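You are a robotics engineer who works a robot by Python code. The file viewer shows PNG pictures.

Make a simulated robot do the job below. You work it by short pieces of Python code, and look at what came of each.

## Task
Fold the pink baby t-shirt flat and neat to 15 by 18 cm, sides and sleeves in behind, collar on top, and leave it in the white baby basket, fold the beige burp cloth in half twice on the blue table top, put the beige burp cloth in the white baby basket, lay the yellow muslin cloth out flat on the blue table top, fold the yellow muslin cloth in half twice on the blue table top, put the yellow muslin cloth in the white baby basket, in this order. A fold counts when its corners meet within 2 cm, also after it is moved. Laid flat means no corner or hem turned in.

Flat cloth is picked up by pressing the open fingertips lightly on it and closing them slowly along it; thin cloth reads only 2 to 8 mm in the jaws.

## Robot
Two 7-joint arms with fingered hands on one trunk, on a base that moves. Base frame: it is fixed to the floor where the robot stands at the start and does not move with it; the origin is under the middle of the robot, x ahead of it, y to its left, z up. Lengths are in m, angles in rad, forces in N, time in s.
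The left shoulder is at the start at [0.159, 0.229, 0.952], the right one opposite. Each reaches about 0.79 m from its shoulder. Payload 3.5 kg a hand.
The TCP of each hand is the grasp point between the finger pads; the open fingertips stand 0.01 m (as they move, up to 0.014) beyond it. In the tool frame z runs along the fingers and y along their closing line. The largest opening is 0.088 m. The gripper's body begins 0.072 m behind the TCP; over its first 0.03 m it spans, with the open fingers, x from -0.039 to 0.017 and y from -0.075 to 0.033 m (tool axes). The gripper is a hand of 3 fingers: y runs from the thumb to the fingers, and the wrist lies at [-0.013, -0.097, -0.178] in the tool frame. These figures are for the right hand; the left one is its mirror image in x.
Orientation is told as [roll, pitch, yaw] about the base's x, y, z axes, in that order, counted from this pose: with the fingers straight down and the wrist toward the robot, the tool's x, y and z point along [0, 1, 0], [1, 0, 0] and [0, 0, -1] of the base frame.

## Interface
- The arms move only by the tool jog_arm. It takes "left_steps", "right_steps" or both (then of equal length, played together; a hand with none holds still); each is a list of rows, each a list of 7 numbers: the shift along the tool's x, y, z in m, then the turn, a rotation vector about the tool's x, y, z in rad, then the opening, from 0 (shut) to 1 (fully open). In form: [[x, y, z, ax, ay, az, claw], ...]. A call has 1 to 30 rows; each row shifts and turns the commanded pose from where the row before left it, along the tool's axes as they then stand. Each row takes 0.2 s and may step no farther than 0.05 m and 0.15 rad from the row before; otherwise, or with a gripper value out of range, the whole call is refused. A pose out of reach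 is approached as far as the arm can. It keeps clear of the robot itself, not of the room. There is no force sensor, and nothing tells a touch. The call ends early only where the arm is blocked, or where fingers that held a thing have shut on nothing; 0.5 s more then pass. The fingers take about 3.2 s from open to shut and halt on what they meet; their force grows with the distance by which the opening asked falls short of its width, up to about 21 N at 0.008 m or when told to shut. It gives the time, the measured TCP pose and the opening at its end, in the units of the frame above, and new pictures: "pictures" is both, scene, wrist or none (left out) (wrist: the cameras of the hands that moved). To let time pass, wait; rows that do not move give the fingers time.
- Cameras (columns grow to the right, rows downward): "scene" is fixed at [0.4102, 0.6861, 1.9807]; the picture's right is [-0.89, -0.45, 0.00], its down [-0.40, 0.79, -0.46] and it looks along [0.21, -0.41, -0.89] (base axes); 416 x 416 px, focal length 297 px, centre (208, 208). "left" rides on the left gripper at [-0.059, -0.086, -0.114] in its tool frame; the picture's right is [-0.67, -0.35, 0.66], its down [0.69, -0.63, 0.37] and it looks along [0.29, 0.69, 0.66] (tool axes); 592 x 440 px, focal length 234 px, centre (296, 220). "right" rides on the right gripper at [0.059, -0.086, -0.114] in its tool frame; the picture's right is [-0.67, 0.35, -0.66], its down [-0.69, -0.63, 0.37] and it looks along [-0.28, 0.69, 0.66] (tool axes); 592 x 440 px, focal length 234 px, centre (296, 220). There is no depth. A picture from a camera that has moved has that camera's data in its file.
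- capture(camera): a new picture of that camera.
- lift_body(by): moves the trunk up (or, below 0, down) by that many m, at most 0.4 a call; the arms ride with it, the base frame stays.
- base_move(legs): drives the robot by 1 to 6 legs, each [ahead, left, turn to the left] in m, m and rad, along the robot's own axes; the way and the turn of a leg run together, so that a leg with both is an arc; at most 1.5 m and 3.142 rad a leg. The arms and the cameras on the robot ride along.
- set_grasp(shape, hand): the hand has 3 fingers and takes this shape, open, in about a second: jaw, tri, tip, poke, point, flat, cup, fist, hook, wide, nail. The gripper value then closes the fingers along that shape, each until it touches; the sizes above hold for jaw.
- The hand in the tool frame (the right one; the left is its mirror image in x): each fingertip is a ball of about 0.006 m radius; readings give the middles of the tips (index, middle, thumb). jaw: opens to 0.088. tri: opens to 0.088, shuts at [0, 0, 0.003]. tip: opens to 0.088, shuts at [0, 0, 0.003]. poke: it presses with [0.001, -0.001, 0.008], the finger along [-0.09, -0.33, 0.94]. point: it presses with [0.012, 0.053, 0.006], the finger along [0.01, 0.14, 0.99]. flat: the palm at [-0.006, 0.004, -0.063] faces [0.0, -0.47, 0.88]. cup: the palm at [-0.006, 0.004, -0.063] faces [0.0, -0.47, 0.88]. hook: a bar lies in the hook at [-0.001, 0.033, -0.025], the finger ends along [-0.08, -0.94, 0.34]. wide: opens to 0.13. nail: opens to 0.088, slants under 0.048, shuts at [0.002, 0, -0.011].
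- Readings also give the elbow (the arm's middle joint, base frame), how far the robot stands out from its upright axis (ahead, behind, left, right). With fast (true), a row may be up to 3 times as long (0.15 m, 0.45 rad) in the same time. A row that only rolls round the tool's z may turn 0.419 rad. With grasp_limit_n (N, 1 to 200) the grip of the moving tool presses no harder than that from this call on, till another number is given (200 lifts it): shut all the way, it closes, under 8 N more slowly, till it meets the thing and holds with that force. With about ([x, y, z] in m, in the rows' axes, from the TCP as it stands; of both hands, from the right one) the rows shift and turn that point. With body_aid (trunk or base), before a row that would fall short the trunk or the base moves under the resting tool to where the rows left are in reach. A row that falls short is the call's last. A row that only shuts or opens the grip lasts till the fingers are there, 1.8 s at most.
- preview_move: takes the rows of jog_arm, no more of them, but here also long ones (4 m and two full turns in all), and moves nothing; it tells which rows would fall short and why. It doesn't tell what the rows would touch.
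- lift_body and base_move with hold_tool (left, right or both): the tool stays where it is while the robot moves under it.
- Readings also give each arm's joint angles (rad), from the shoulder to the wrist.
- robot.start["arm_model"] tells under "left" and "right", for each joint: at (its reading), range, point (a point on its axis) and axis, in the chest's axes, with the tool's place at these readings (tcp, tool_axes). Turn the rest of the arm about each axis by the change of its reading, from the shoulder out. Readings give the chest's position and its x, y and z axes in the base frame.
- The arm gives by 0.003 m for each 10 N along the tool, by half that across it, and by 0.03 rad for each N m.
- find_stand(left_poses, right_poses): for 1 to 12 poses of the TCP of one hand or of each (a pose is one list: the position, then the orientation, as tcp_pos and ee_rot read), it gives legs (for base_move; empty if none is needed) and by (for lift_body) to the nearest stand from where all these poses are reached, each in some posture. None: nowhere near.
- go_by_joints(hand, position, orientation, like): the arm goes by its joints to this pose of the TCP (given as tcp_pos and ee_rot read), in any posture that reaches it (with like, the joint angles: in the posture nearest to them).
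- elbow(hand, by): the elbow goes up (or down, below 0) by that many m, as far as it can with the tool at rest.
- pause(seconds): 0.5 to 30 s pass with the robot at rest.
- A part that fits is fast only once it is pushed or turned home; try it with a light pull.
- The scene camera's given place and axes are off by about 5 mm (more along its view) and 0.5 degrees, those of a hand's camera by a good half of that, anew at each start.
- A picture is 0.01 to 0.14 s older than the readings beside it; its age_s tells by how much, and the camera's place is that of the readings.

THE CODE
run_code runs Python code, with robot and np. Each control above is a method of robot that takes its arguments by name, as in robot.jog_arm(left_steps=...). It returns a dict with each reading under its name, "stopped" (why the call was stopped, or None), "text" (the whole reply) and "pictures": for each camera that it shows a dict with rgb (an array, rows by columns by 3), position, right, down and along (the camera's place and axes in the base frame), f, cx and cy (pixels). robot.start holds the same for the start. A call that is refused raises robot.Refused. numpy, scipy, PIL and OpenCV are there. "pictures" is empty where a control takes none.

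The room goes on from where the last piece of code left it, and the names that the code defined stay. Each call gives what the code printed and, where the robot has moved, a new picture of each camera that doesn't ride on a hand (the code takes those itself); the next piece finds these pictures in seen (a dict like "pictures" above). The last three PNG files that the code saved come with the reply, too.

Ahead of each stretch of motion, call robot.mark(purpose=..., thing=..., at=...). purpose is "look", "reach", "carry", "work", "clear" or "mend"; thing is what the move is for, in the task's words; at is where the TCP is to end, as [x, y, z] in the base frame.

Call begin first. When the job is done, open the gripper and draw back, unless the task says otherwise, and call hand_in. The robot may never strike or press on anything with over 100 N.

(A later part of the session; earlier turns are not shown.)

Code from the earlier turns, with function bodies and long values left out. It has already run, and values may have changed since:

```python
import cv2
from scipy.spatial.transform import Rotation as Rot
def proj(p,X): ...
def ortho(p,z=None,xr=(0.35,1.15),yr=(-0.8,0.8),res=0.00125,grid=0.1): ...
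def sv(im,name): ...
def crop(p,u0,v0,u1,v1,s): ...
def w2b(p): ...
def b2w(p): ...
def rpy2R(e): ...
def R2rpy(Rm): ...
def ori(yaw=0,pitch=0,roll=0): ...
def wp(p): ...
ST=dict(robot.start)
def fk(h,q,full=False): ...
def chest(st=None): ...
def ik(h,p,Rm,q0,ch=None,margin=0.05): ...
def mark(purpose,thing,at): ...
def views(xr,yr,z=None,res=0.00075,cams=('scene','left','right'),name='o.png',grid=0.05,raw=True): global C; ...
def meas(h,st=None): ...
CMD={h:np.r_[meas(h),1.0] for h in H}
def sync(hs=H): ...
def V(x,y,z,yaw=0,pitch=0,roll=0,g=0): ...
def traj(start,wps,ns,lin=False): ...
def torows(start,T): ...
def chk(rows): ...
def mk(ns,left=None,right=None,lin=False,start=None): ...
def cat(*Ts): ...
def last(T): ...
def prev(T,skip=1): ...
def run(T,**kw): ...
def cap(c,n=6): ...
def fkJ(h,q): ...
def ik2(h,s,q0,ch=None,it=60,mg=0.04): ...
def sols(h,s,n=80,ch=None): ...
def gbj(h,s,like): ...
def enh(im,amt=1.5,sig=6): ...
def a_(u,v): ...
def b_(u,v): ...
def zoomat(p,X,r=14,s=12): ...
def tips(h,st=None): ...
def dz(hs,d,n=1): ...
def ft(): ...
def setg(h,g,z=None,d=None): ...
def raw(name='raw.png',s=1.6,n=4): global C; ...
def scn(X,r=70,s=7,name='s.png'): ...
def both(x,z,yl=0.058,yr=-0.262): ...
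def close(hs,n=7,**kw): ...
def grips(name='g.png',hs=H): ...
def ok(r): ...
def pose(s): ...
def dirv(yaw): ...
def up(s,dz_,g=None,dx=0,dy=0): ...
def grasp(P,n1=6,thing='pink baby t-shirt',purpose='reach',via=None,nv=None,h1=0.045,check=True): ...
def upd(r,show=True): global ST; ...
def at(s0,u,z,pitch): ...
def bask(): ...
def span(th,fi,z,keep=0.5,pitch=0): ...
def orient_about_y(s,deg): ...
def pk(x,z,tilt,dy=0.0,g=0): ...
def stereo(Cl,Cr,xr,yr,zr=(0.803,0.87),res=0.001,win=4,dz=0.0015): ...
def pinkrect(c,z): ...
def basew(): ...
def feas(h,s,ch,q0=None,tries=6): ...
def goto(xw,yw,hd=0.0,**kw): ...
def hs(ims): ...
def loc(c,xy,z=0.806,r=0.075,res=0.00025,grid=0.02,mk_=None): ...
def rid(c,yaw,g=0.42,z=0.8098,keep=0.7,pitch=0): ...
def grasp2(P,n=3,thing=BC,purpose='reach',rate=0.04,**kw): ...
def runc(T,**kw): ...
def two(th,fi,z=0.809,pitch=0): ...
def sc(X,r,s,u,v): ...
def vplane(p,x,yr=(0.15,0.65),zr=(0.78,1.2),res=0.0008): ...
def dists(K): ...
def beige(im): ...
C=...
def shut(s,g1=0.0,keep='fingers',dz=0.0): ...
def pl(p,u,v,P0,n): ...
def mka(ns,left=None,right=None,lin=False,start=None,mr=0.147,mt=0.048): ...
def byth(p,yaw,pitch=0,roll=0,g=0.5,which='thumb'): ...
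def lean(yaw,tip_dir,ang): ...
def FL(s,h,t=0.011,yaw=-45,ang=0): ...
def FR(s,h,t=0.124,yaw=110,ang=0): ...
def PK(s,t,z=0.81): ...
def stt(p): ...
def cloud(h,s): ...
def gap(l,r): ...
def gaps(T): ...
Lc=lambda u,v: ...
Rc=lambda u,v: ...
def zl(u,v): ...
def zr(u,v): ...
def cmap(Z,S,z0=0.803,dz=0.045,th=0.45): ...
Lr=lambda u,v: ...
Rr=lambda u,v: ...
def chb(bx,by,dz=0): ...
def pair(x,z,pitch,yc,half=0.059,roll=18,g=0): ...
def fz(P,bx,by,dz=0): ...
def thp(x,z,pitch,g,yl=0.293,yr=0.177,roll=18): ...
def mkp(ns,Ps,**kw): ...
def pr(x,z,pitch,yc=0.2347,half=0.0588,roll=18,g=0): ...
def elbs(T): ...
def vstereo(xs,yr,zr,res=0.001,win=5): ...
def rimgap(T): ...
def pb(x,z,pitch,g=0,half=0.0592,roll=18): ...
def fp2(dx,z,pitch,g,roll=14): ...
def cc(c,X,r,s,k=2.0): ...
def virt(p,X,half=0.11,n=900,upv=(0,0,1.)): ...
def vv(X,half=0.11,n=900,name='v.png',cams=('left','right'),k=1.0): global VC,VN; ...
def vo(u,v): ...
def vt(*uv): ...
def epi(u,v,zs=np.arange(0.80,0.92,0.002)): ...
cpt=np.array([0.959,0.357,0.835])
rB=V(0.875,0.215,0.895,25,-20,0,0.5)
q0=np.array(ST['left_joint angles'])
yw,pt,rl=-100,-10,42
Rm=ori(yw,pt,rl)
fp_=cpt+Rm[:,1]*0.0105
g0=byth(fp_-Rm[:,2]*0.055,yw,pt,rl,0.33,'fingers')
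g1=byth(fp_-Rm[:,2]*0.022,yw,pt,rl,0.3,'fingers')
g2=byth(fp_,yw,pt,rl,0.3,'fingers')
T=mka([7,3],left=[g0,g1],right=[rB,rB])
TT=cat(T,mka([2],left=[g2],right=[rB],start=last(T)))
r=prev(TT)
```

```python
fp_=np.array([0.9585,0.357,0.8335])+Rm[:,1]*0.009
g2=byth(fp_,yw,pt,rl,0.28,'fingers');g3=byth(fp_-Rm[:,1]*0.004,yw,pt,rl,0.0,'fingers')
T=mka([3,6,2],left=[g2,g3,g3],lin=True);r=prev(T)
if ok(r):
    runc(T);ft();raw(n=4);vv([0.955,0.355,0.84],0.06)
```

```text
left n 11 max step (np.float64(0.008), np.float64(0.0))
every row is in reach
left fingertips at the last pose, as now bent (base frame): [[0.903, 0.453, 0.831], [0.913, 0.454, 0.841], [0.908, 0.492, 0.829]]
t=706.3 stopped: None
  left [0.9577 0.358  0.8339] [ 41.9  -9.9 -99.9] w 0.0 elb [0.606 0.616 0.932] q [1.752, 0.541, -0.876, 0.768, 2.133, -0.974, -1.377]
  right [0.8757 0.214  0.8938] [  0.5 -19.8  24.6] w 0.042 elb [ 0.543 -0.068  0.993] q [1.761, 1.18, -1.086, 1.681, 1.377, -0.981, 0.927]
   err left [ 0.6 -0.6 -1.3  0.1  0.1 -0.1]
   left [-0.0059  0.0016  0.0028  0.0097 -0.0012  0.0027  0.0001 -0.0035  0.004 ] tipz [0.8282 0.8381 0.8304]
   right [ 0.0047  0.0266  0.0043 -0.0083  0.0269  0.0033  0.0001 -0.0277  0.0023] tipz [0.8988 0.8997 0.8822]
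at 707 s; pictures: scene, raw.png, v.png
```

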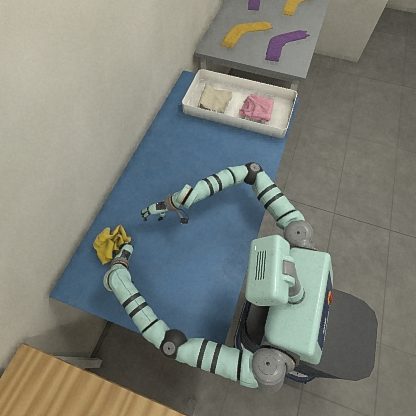

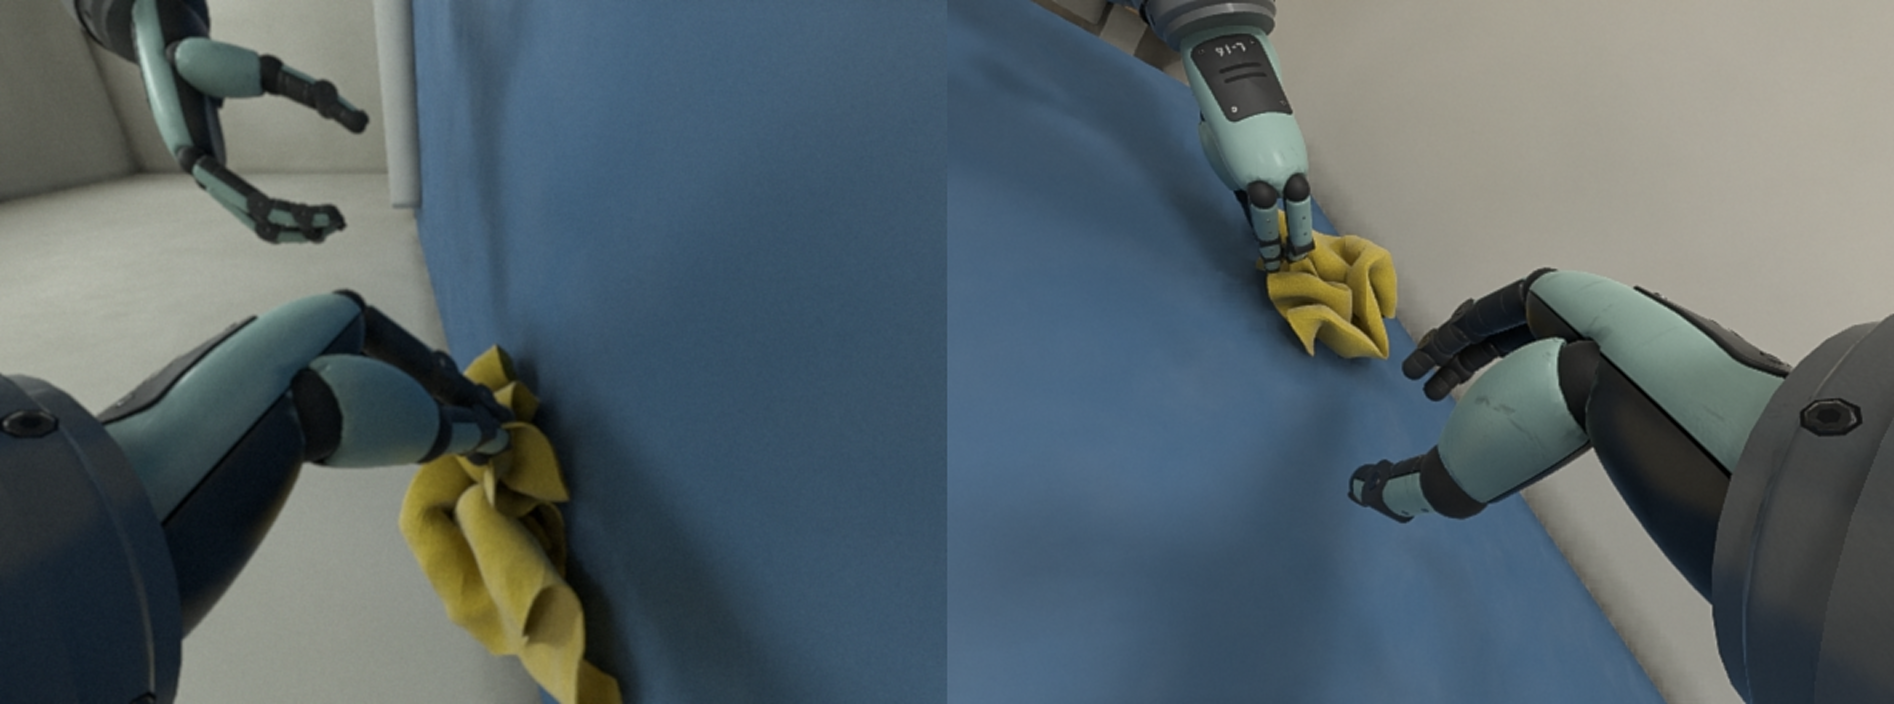

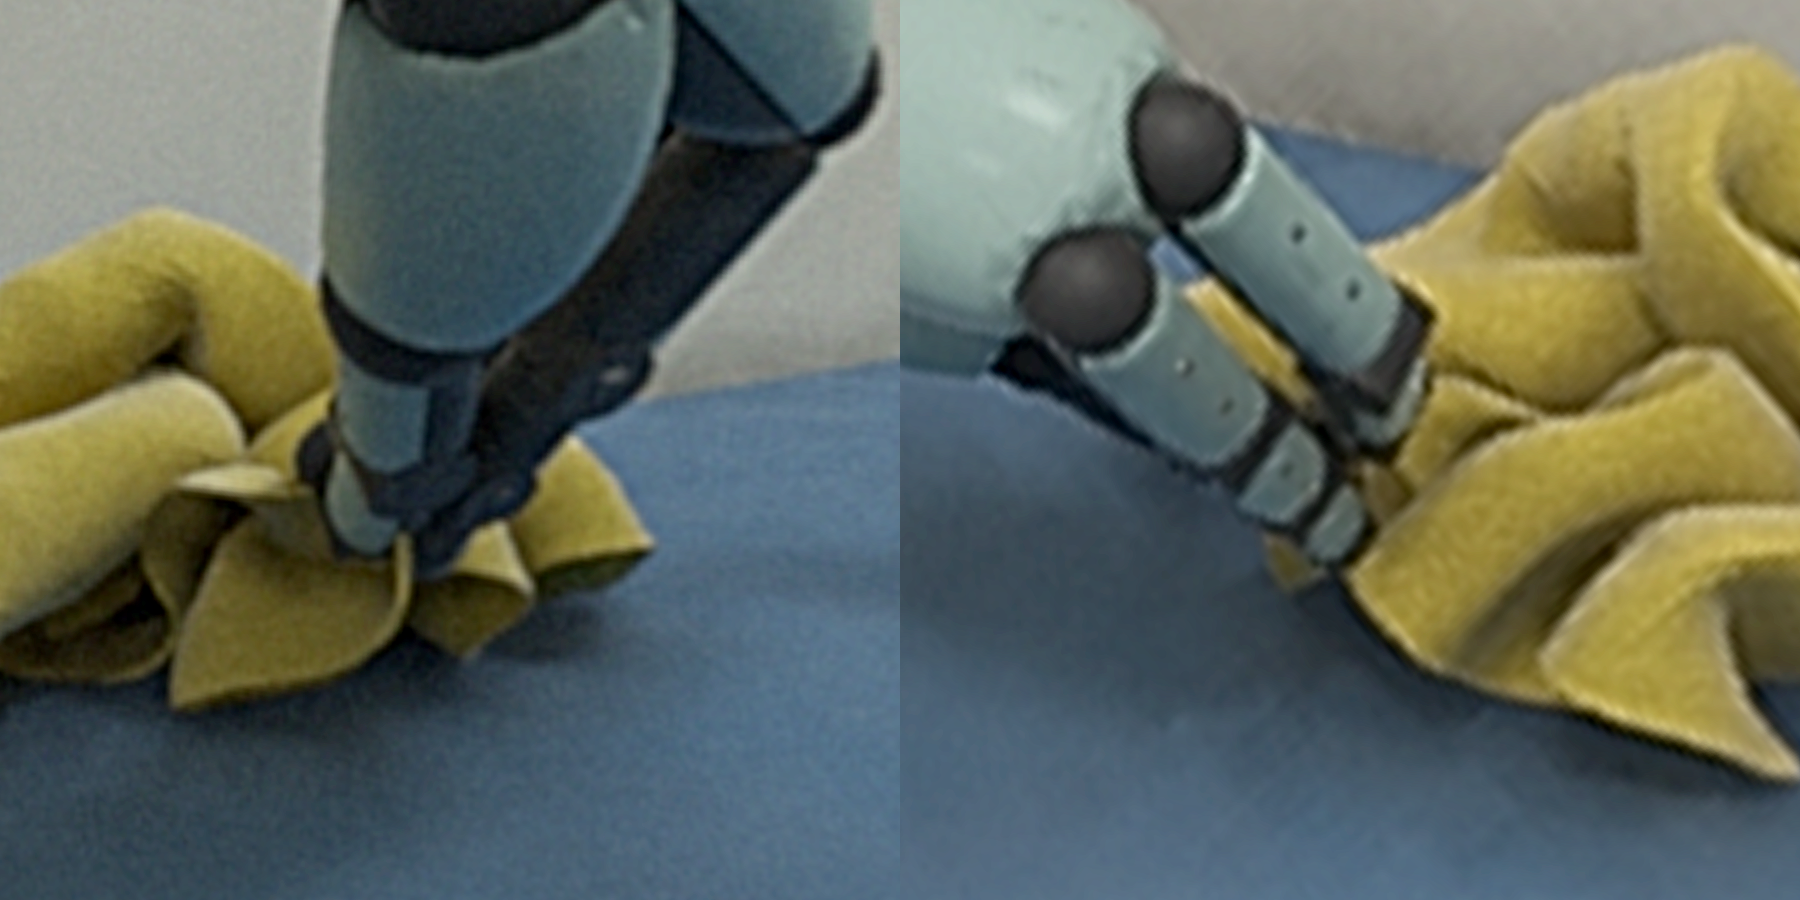

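```python
print(CMD, ST['clock'])
l1=V(0.935,0.362,0.875,-97,-10,38,0);l2=V(0.88,0.375,0.97,-78,-14,26,0)
rC=V(0.80,0.17,0.92,35,-22,0,0.5)
T=mka([4,5],left=[l1,l2],right=[V(0.85,0.2,0.905,28,-21,0,0.5),rC]);g=gaps(T);r=prev(T)
cp,cR=chest();b0=basew();elbs(T)
if ok(r):
    mark('work','yellow muslin cloth',l2[:3]);runc(T);ft();raw(n=4)
```

```text
{'left': array([   0.9571,    0.3586,    0.8352, -100.    ,  -10.    ,   42.    ,    0.    ]), 'right': array([  0.875,   0.215,   0.895,  25.   , -20.   ,   0.   ,   0.5  ])} 706.3
min gap 0.094 at row 0
left n 9 max step (np.float64(0.029), np.float64(0.1))
right n 9 max step (np.float64(0.016), np.float64(0.032))
every row is in reach
left fingertips at the last pose, as now bent (base frame): [[0.825, 0.475, 0.963], [0.834, 0.486, 0.969], [0.827, 0.481, 0.965]]
right fingertips at the last pose, as now bent (base frame): [[0.789, 0.288, 0.926], [0.799, 0.278, 0.926], [0.755, 0.25, 0.906]]
left elbow min z [0.608 0.613 0.932 0.   ] max err 0.0001
right elbow min z [ 0.544 -0.069  0.991  0.   ] max err 0.0002
t=710.0 stopped: None
  left [0.8799 0.3752 0.9691] [ 25.7 -14.  -77.9] w 0.0 elb [0.584 0.69  1.039] q [2.053, 0.895, -1.182, 1.297, 2.025, -0.962, -0.333]
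  right [0.7998 0.1698 0.9193] [  0.1 -22.   35.1] w 0.042 elb [ 0.471 -0.13   1.012] q [1.662, 1.497, -0.984, 1.943, 1.634, -0.82, 0.625]
   err left [-0.1  0.2 -0.9  0.1  0.  -0.3]
   err right [-0.2 -0.2 -0.7  0.1 -0.   0.1]
   left [-0.006   0.0029  0.0032  0.0083 -0.0033  0.0017 -0.0005 -0.0006  0.003 ] tipz [0.9645 0.9703 0.9661]
   right [ 0.0047  0.0266  0.0043 -0.0083  0.0269  0.0033  0.0001 -0.0277  0.0023] tipz [0.9253 0.9263 0.9068]
at 710 s; pictures: scene, raw.png
```

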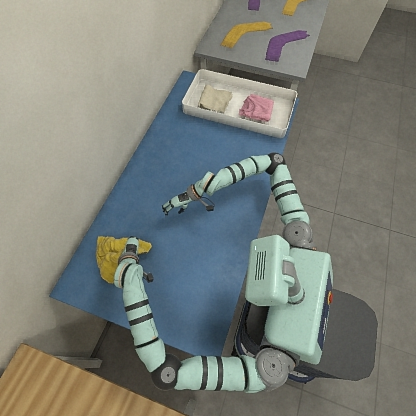

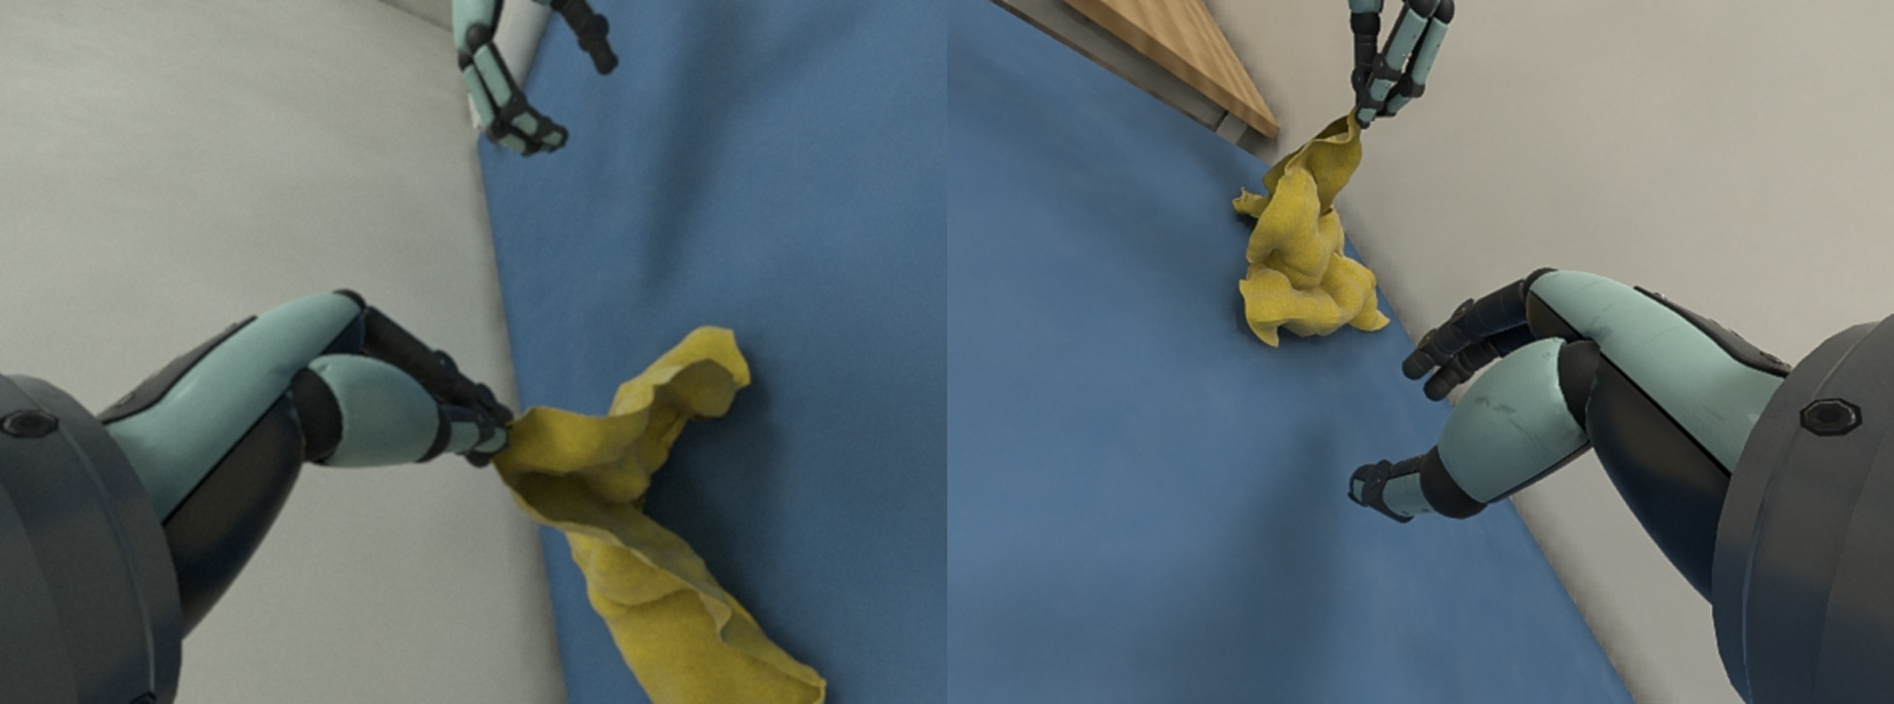

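```python
C['left']=cap('left',8);C['right']=cap('right',8)
vv([0.92,0.36,0.89],0.15,name='v.png');vv(CMD['left'][:3]+[0,0,-0.01],0.04,n=700,name='w.png')
```

```text
at 710 s; pictures: v.png, w.png
```

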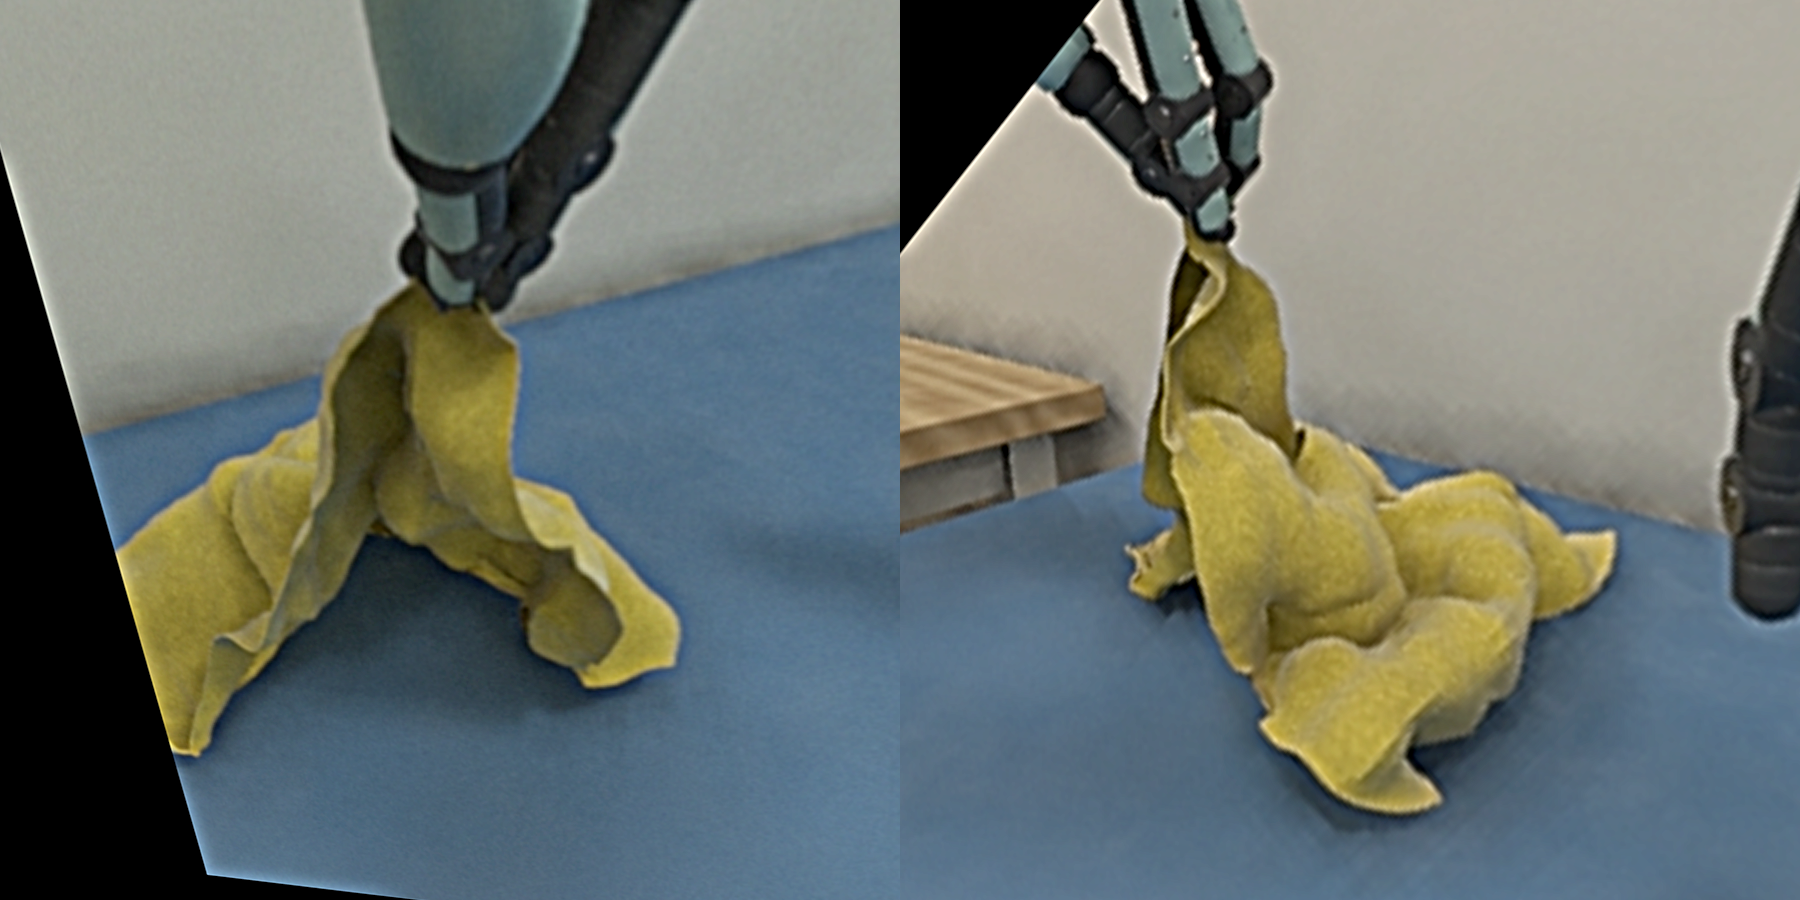

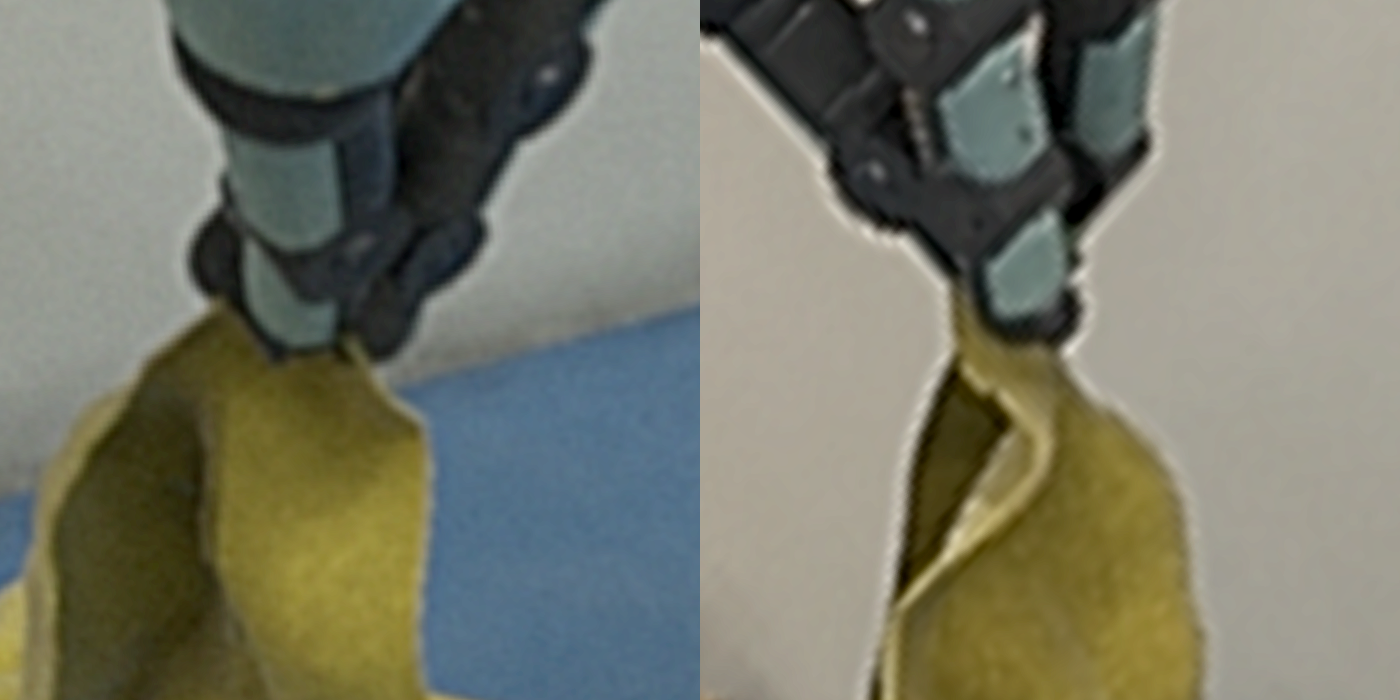

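```python
l3=V(0.81,0.40,1.06,-62,-18,14,0);l4=V(0.77,0.42,1.13,-50,-22,6,0)
rD=V(0.72,0.12,0.93,45,-25,0,0.5)
T=mka([6,6],left=[l3,l4],right=[V(0.755,0.14,0.925,40,-24,0,0.5),rD]);g=gaps(T);r=prev(T);elbs(T)
if ok(r):
    mark('work','yellow muslin cloth',l4[:3]);runc(T);ft();raw(n=6);vv([0.80,0.40,0.96],0.22)
```

```text
min gap 0.146 at row 0
left n 12 max step (np.float64(0.026), np.float64(0.068))
right n 12 max step (np.float64(0.012), np.float64(0.021))
every row is in reach
left fingertips at the last pose, as now bent (base frame): [[0.712, 0.504, 1.125], [0.716, 0.519, 1.126], [0.712, 0.511, 1.125]]
right fingertips at the last pose, as now bent (base frame): [[0.712, 0.231, 0.937], [0.723, 0.222, 0.937], [0.685, 0.188, 0.915]]
left elbow min z [0.585 0.688 1.039 0.   ] max err 0.0003
right elbow min z [ 0.472 -0.13   1.01   0.   ] max err 0.0002
t=712.9 stopped: None
  left [0.7694 0.4197 1.1289] [  5.9 -21.9 -50. ] w 0.0 elb [0.512 0.746 1.129] q [2.412, 1.194, -1.241, 1.573, 2.138, -1.175, 0.511]
  right [0.7204 0.1196 0.929 ] [  0.1 -25.   45. ] w 0.042 elb [ 0.37  -0.163  1.047] q [1.442, 1.871, -0.869, 2.11, 2.227, -0.564, -0.08]
   err left [-0.6 -0.3 -1.1 -0.   0.1 -0.1]
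   err right [ 0.4 -0.4 -1.   0.   0.   0.1]
   left [-0.0061  0.004   0.0037  0.0089 -0.0017  0.0041 -0.0001  0.0013  0.0018] tipz [1.1264 1.1253 1.1277]
   right [ 0.0047  0.0266  0.0043 -0.0083  0.0269  0.0033  0.0001 -0.0277  0.0023] tipz [0.9363 0.9374 0.9152]
at 715 s; pictures: scene, raw.png, v.png
```

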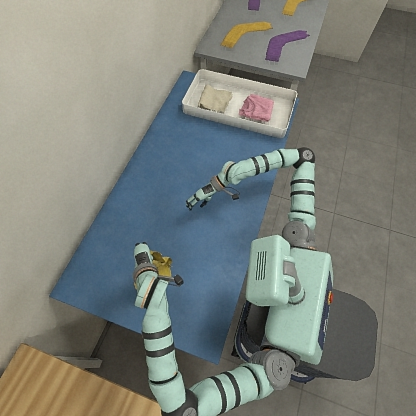

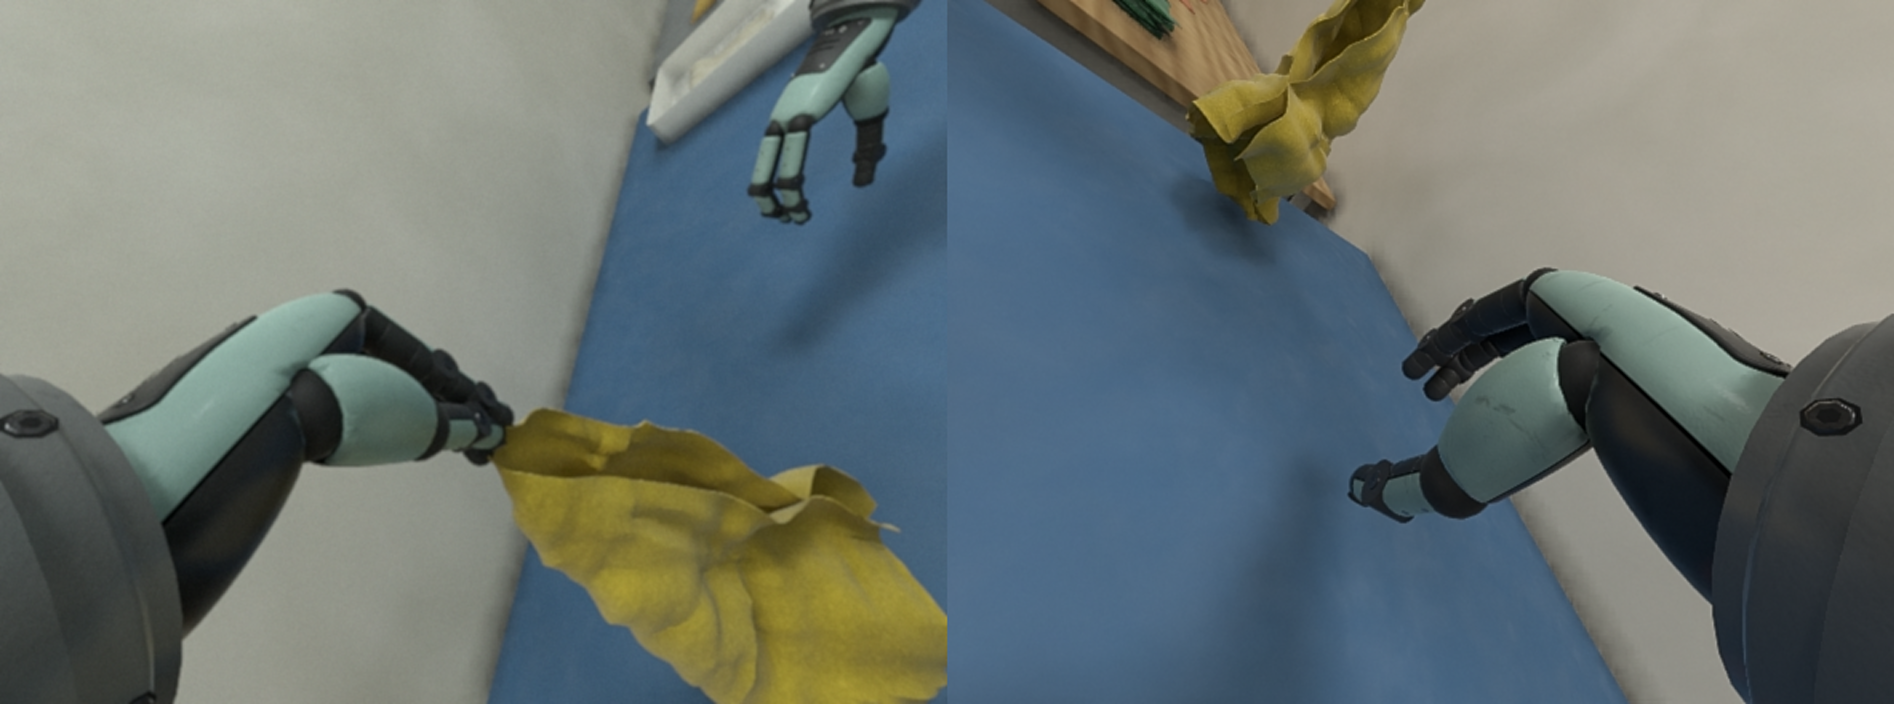

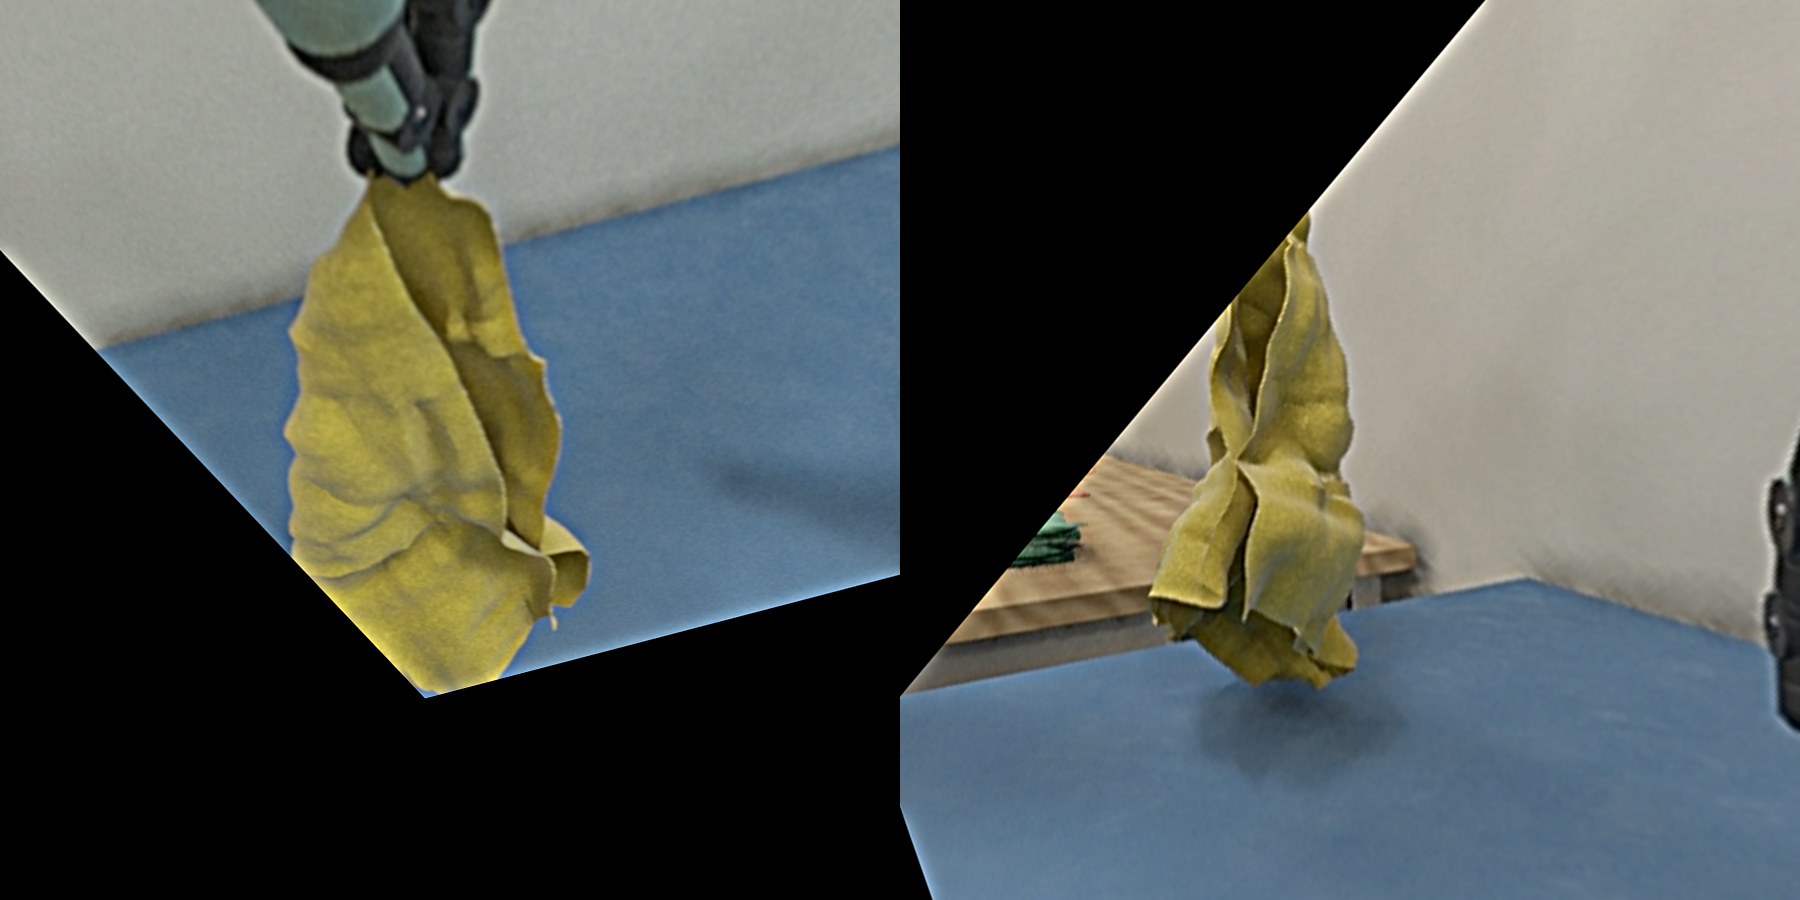

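```python
raw(n=6);ft()
vv([0.765,0.40,0.90],0.09,name='v.png')
scn([0.77,0.40,0.92],r=30,s=14)
```

```text
left [-0.0061  0.004   0.0037  0.0089 -0.0017  0.0041 -0.0001  0.0013  0.0018] tipz [1.1264 1.1253 1.1277]
   right [ 0.0047  0.0266  0.0043 -0.0083  0.0269  0.0033  0.0001 -0.0277  0.0023] tipz [0.9363 0.9374 0.9152]
at 715 s; pictures: raw.png, v.png, s.png
```

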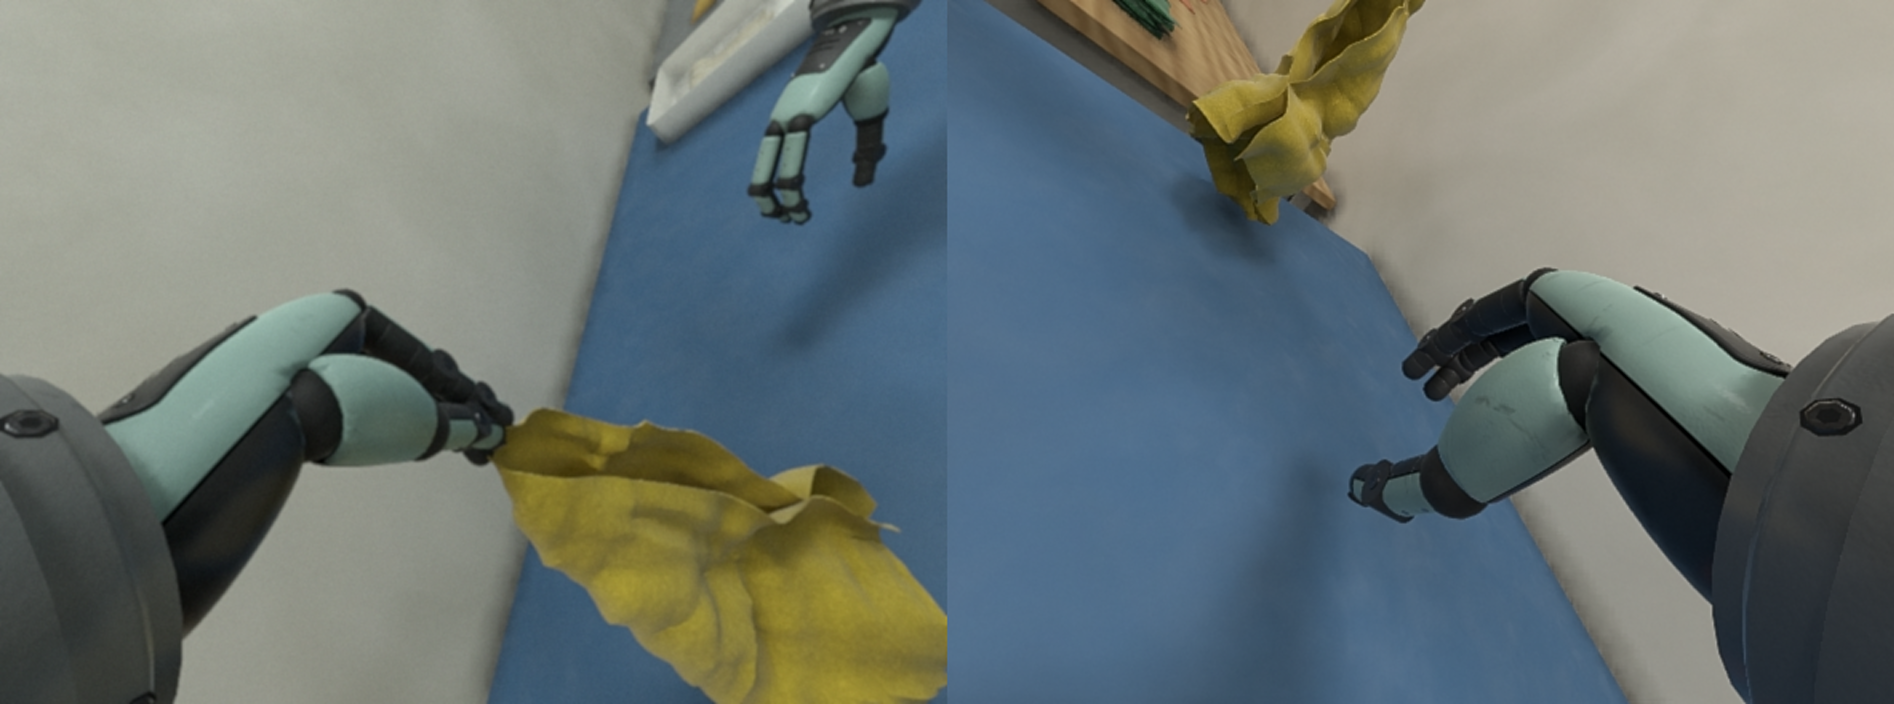

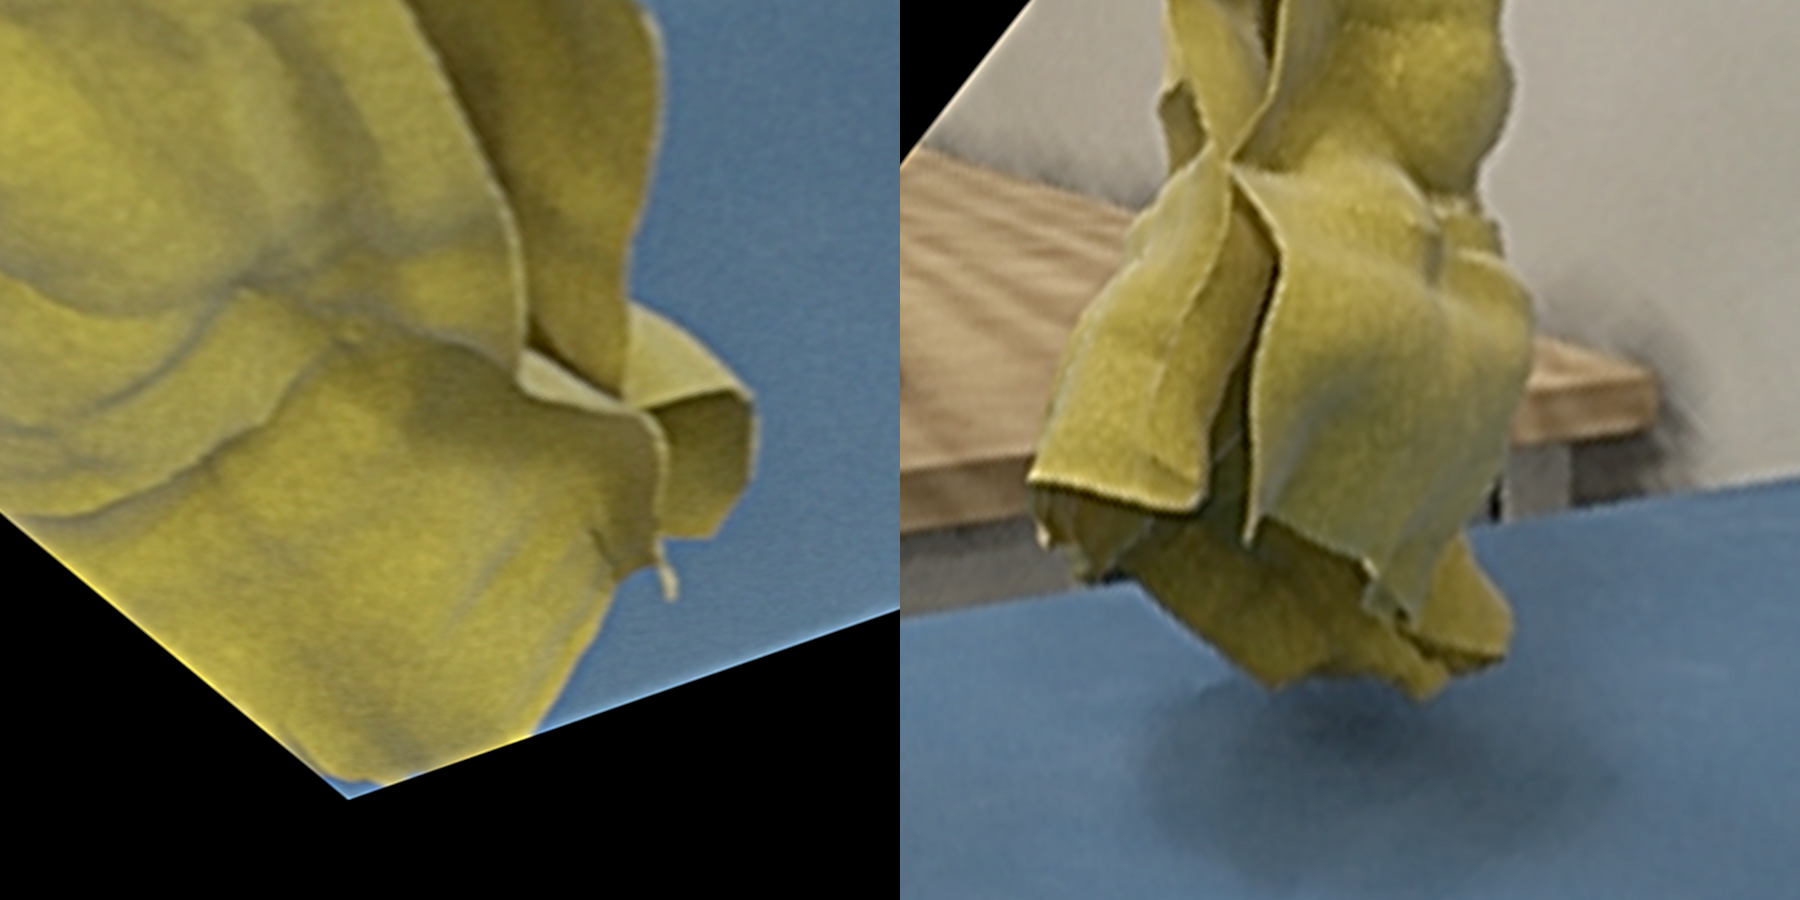

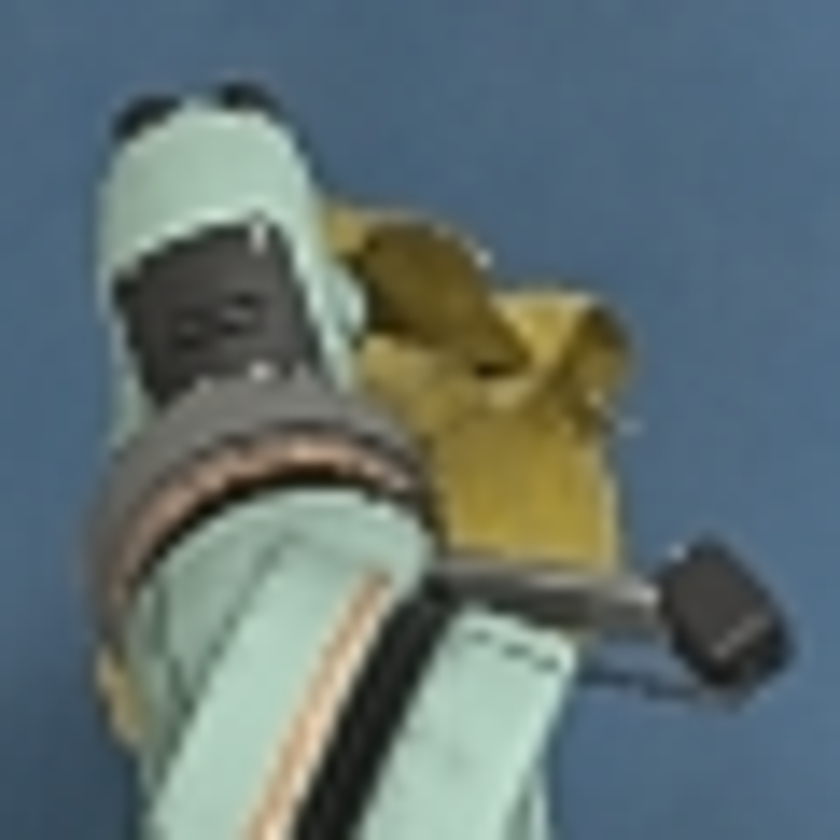

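```python
pts={}
for nm,uv in dict(Rc=(715,538,1248,545),Rc_b=(750,480,1248,545),Lc=(672,598,1200,505),knee=(750,398,1280,255),waist=(640,408,1232,170),Lknee=(660,430,1215,240),Lfold=(385,785,1030,480)).items():
    print(nm,end=' ');pts[nm]=vt(*uv)
def epis(pairs,name='e.png'):
    ims=[np.ascontiguousarray(enh(np.clip(255*(p['rgb']/255.)**0.8,0,255).astype(np.uint8),1.0,8)) for p in VC];im=np.ascontiguousarray(hs(ims))
    cols=[(255,0,0),(0,255,255),(255,0,255),(255,255,255),(0,255,0),(255,128,0)]
    for k,(u,v) in enumerate(pairs):
        c=cols[k%6];cv2.circle(im,(int(u),int(v)),6,c,2);P_,uv=epi(u,v)
        lo=VN if u<VN else 0
        for q in uv:
            if lo<=q[0]<lo+VN and 0<=q[1]<VN: cv2.circle(im,(int(q[0]),int(q[1])),1,c,-1)
    sv(im,name)
epis([(1248,545),(1200,505),(1280,255),(1370,570),(1265,515),(1408,615)])
```

```text
Rc [0.7249 0.362  0.8968] [0.0003, 0.0003]
Rc_b [0.7259 0.3531 0.9013] [0.0054, 0.0054]
Lc [0.7195 0.376  0.9002] [0.0022, 0.0022]
knee [0.7303 0.3603 0.9472] [0.0002, 0.0002]
waist [0.7321 0.3824 0.9593] [0.0002, 0.0002]
Lknee [0.7291 0.3787 0.9485] [0.0023, 0.0023]
Lfold [0.7123 0.4411 0.8907] [0.0004, 0.0004]
at 715 s; pictures: e.png
```

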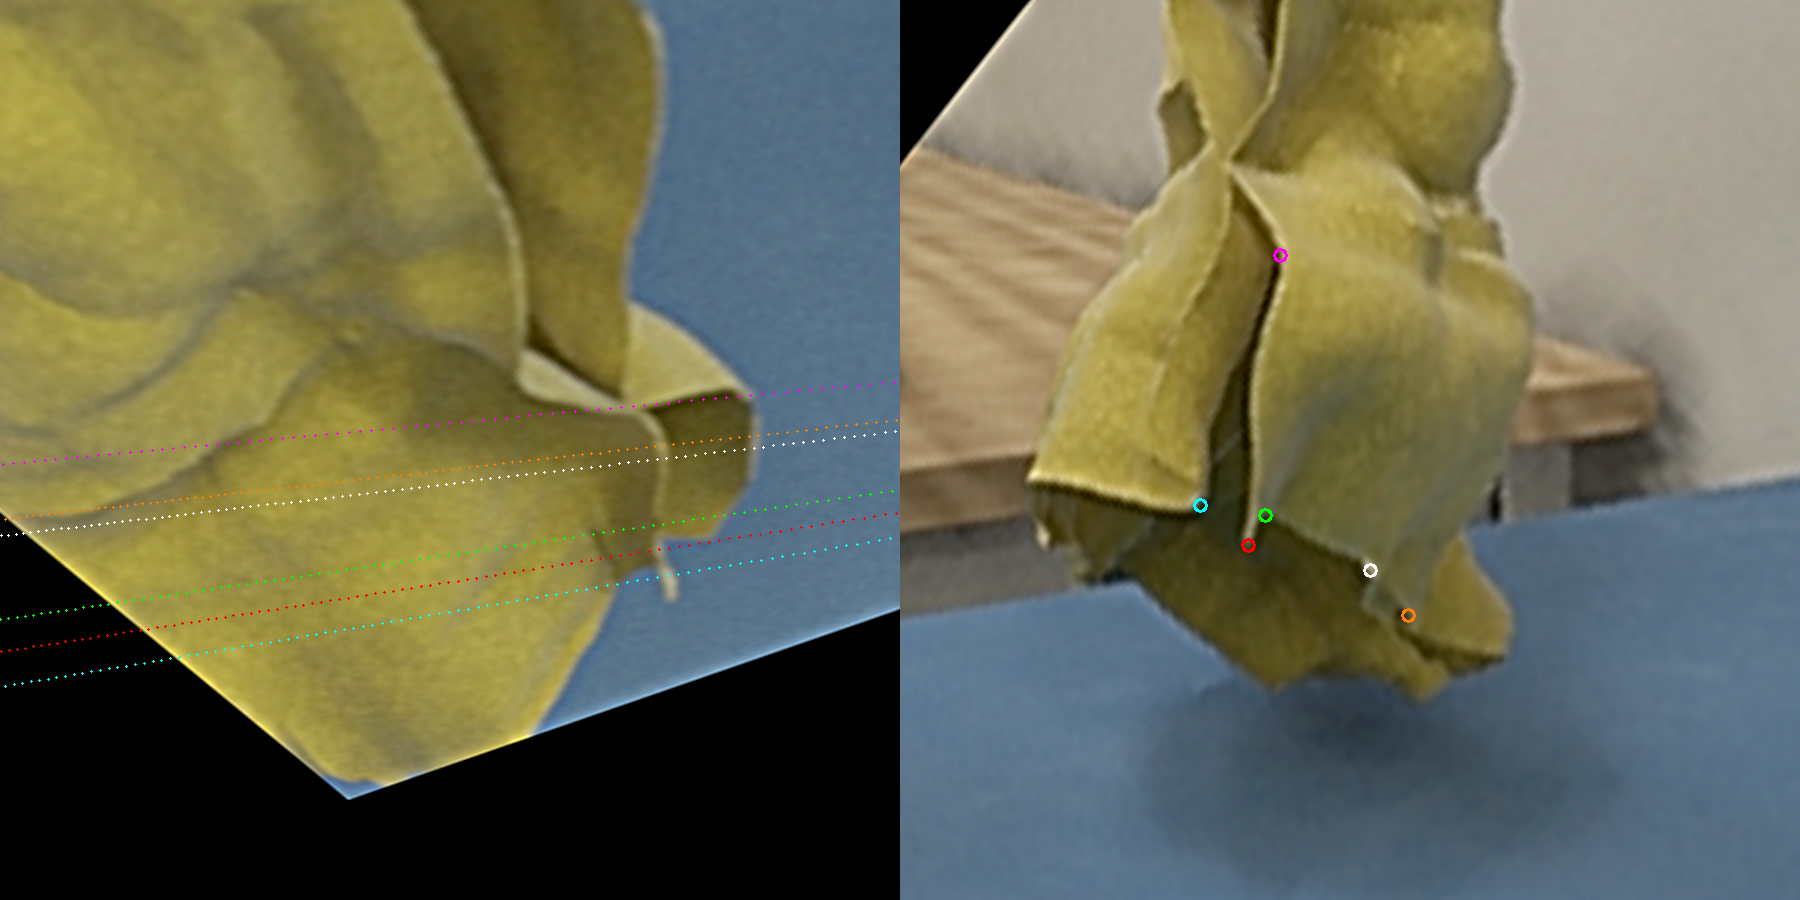

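```python
mark('work','yellow muslin cloth',[0.77,0.42,1.2])
r=robot.lift_body(by=0.07);upd(r);sync();print(ST['chest position'],ST['trunk travel left (down, up)']);cp,cR=chest();b0=basew()
dz=CMD['left'][2]-1.13
l5=V(0.775,0.41,CMD['left'][2],-18,-22,0,0)
c_=np.array([0.775,0.41,0])+Rot.from_euler('z',32,degrees=True).apply([-0.044,-0.058,0])+[0,0,0.897+dz];print(c_)
for yw,rl in [(-52,90),(-52,100),(-45,90),(-45,105),(-35,95)]:
    Rm=ori(yw,0,rl);s=V(*(c_-Rm[:,2]*0.04+[0,0,0.015]),yw,0,rl,0.35)
    T=mka([8],left=[l5],right=[s]);print(yw,rl,len(T['right']));gaps(T);elbs(T);print(ik2('right',s,np.array(ST['right_joint angles']),it=200)[0].round(2))
```

```text
t=716.1 stopped: None
  left [0.7716 0.4196 1.1964] [  5.5 -22.  -50. ] w 0.0 elb [0.519 0.725 1.165] q [2.011, 1.016, -0.871, 1.456, 1.995, -1.351, 0.51]
  right [0.7216 0.1196 0.9974] [  0.5 -24.9  45. ] w 0.042 elb [ 0.377 -0.162  1.069] q [1.021, 1.578, -0.489, 1.965, 2.053, -0.771, 0.054]
[0.1685, 0.3775, 1.0475] [-0.135, 0.32]
[0.7684 0.3375 0.9634]
-52 90 22
min gap 0.214 at row 21
left elbow min z [0.521 0.722 1.162 0.   ] max err 0.0003
right elbow min z [0.453 0.053 0.811 0.   ] max err 0.0003
[ 0.62 -0.05 -0.37  2.15 -0.3  -1.22  2.35]
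-52 100 23
min gap 0.219 at row 22
left elbow min z [0.521 0.722 1.162 0.   ] max err 0.0002
right elbow min z [0.412 0.074 0.779 0.   ] max err 0.0002
[ 0.43 -0.36 -0.23  2.08 -0.5  -0.66  2.04]
-45 90 21
min gap 0.215 at row 20
left elbow min z [0.521 0.722 1.162 0.   ] max err 0.0003
right elbow min z [0.454 0.02  0.824 0.   ] max err 0.0003
[ 0.63  0.05 -0.33  2.17 -0.09 -1.17  2.29]
-45 105 23
min gap 0.224 at row 22
left elbow min z [0.521 0.722 1.162 0.   ] max err 0.0002
right elbow min z [0.365 0.109 0.754 0.   ] max err 0.0002
[ 0.42 -0.36 -0.13  2.05 -0.14 -0.49  1.72]
-35 95 21
min gap 0.220 at row 20
left elbow min z [0.521 0.722 1.162 0.   ] max err 0.0003
right elbow min z [0.413 0.029 0.791 0.   ] max err 0.0003
[ 0.59  0.08 -0.22  2.13  0.15 -0.9   2.06]
at 716 s; pictures: scene
```

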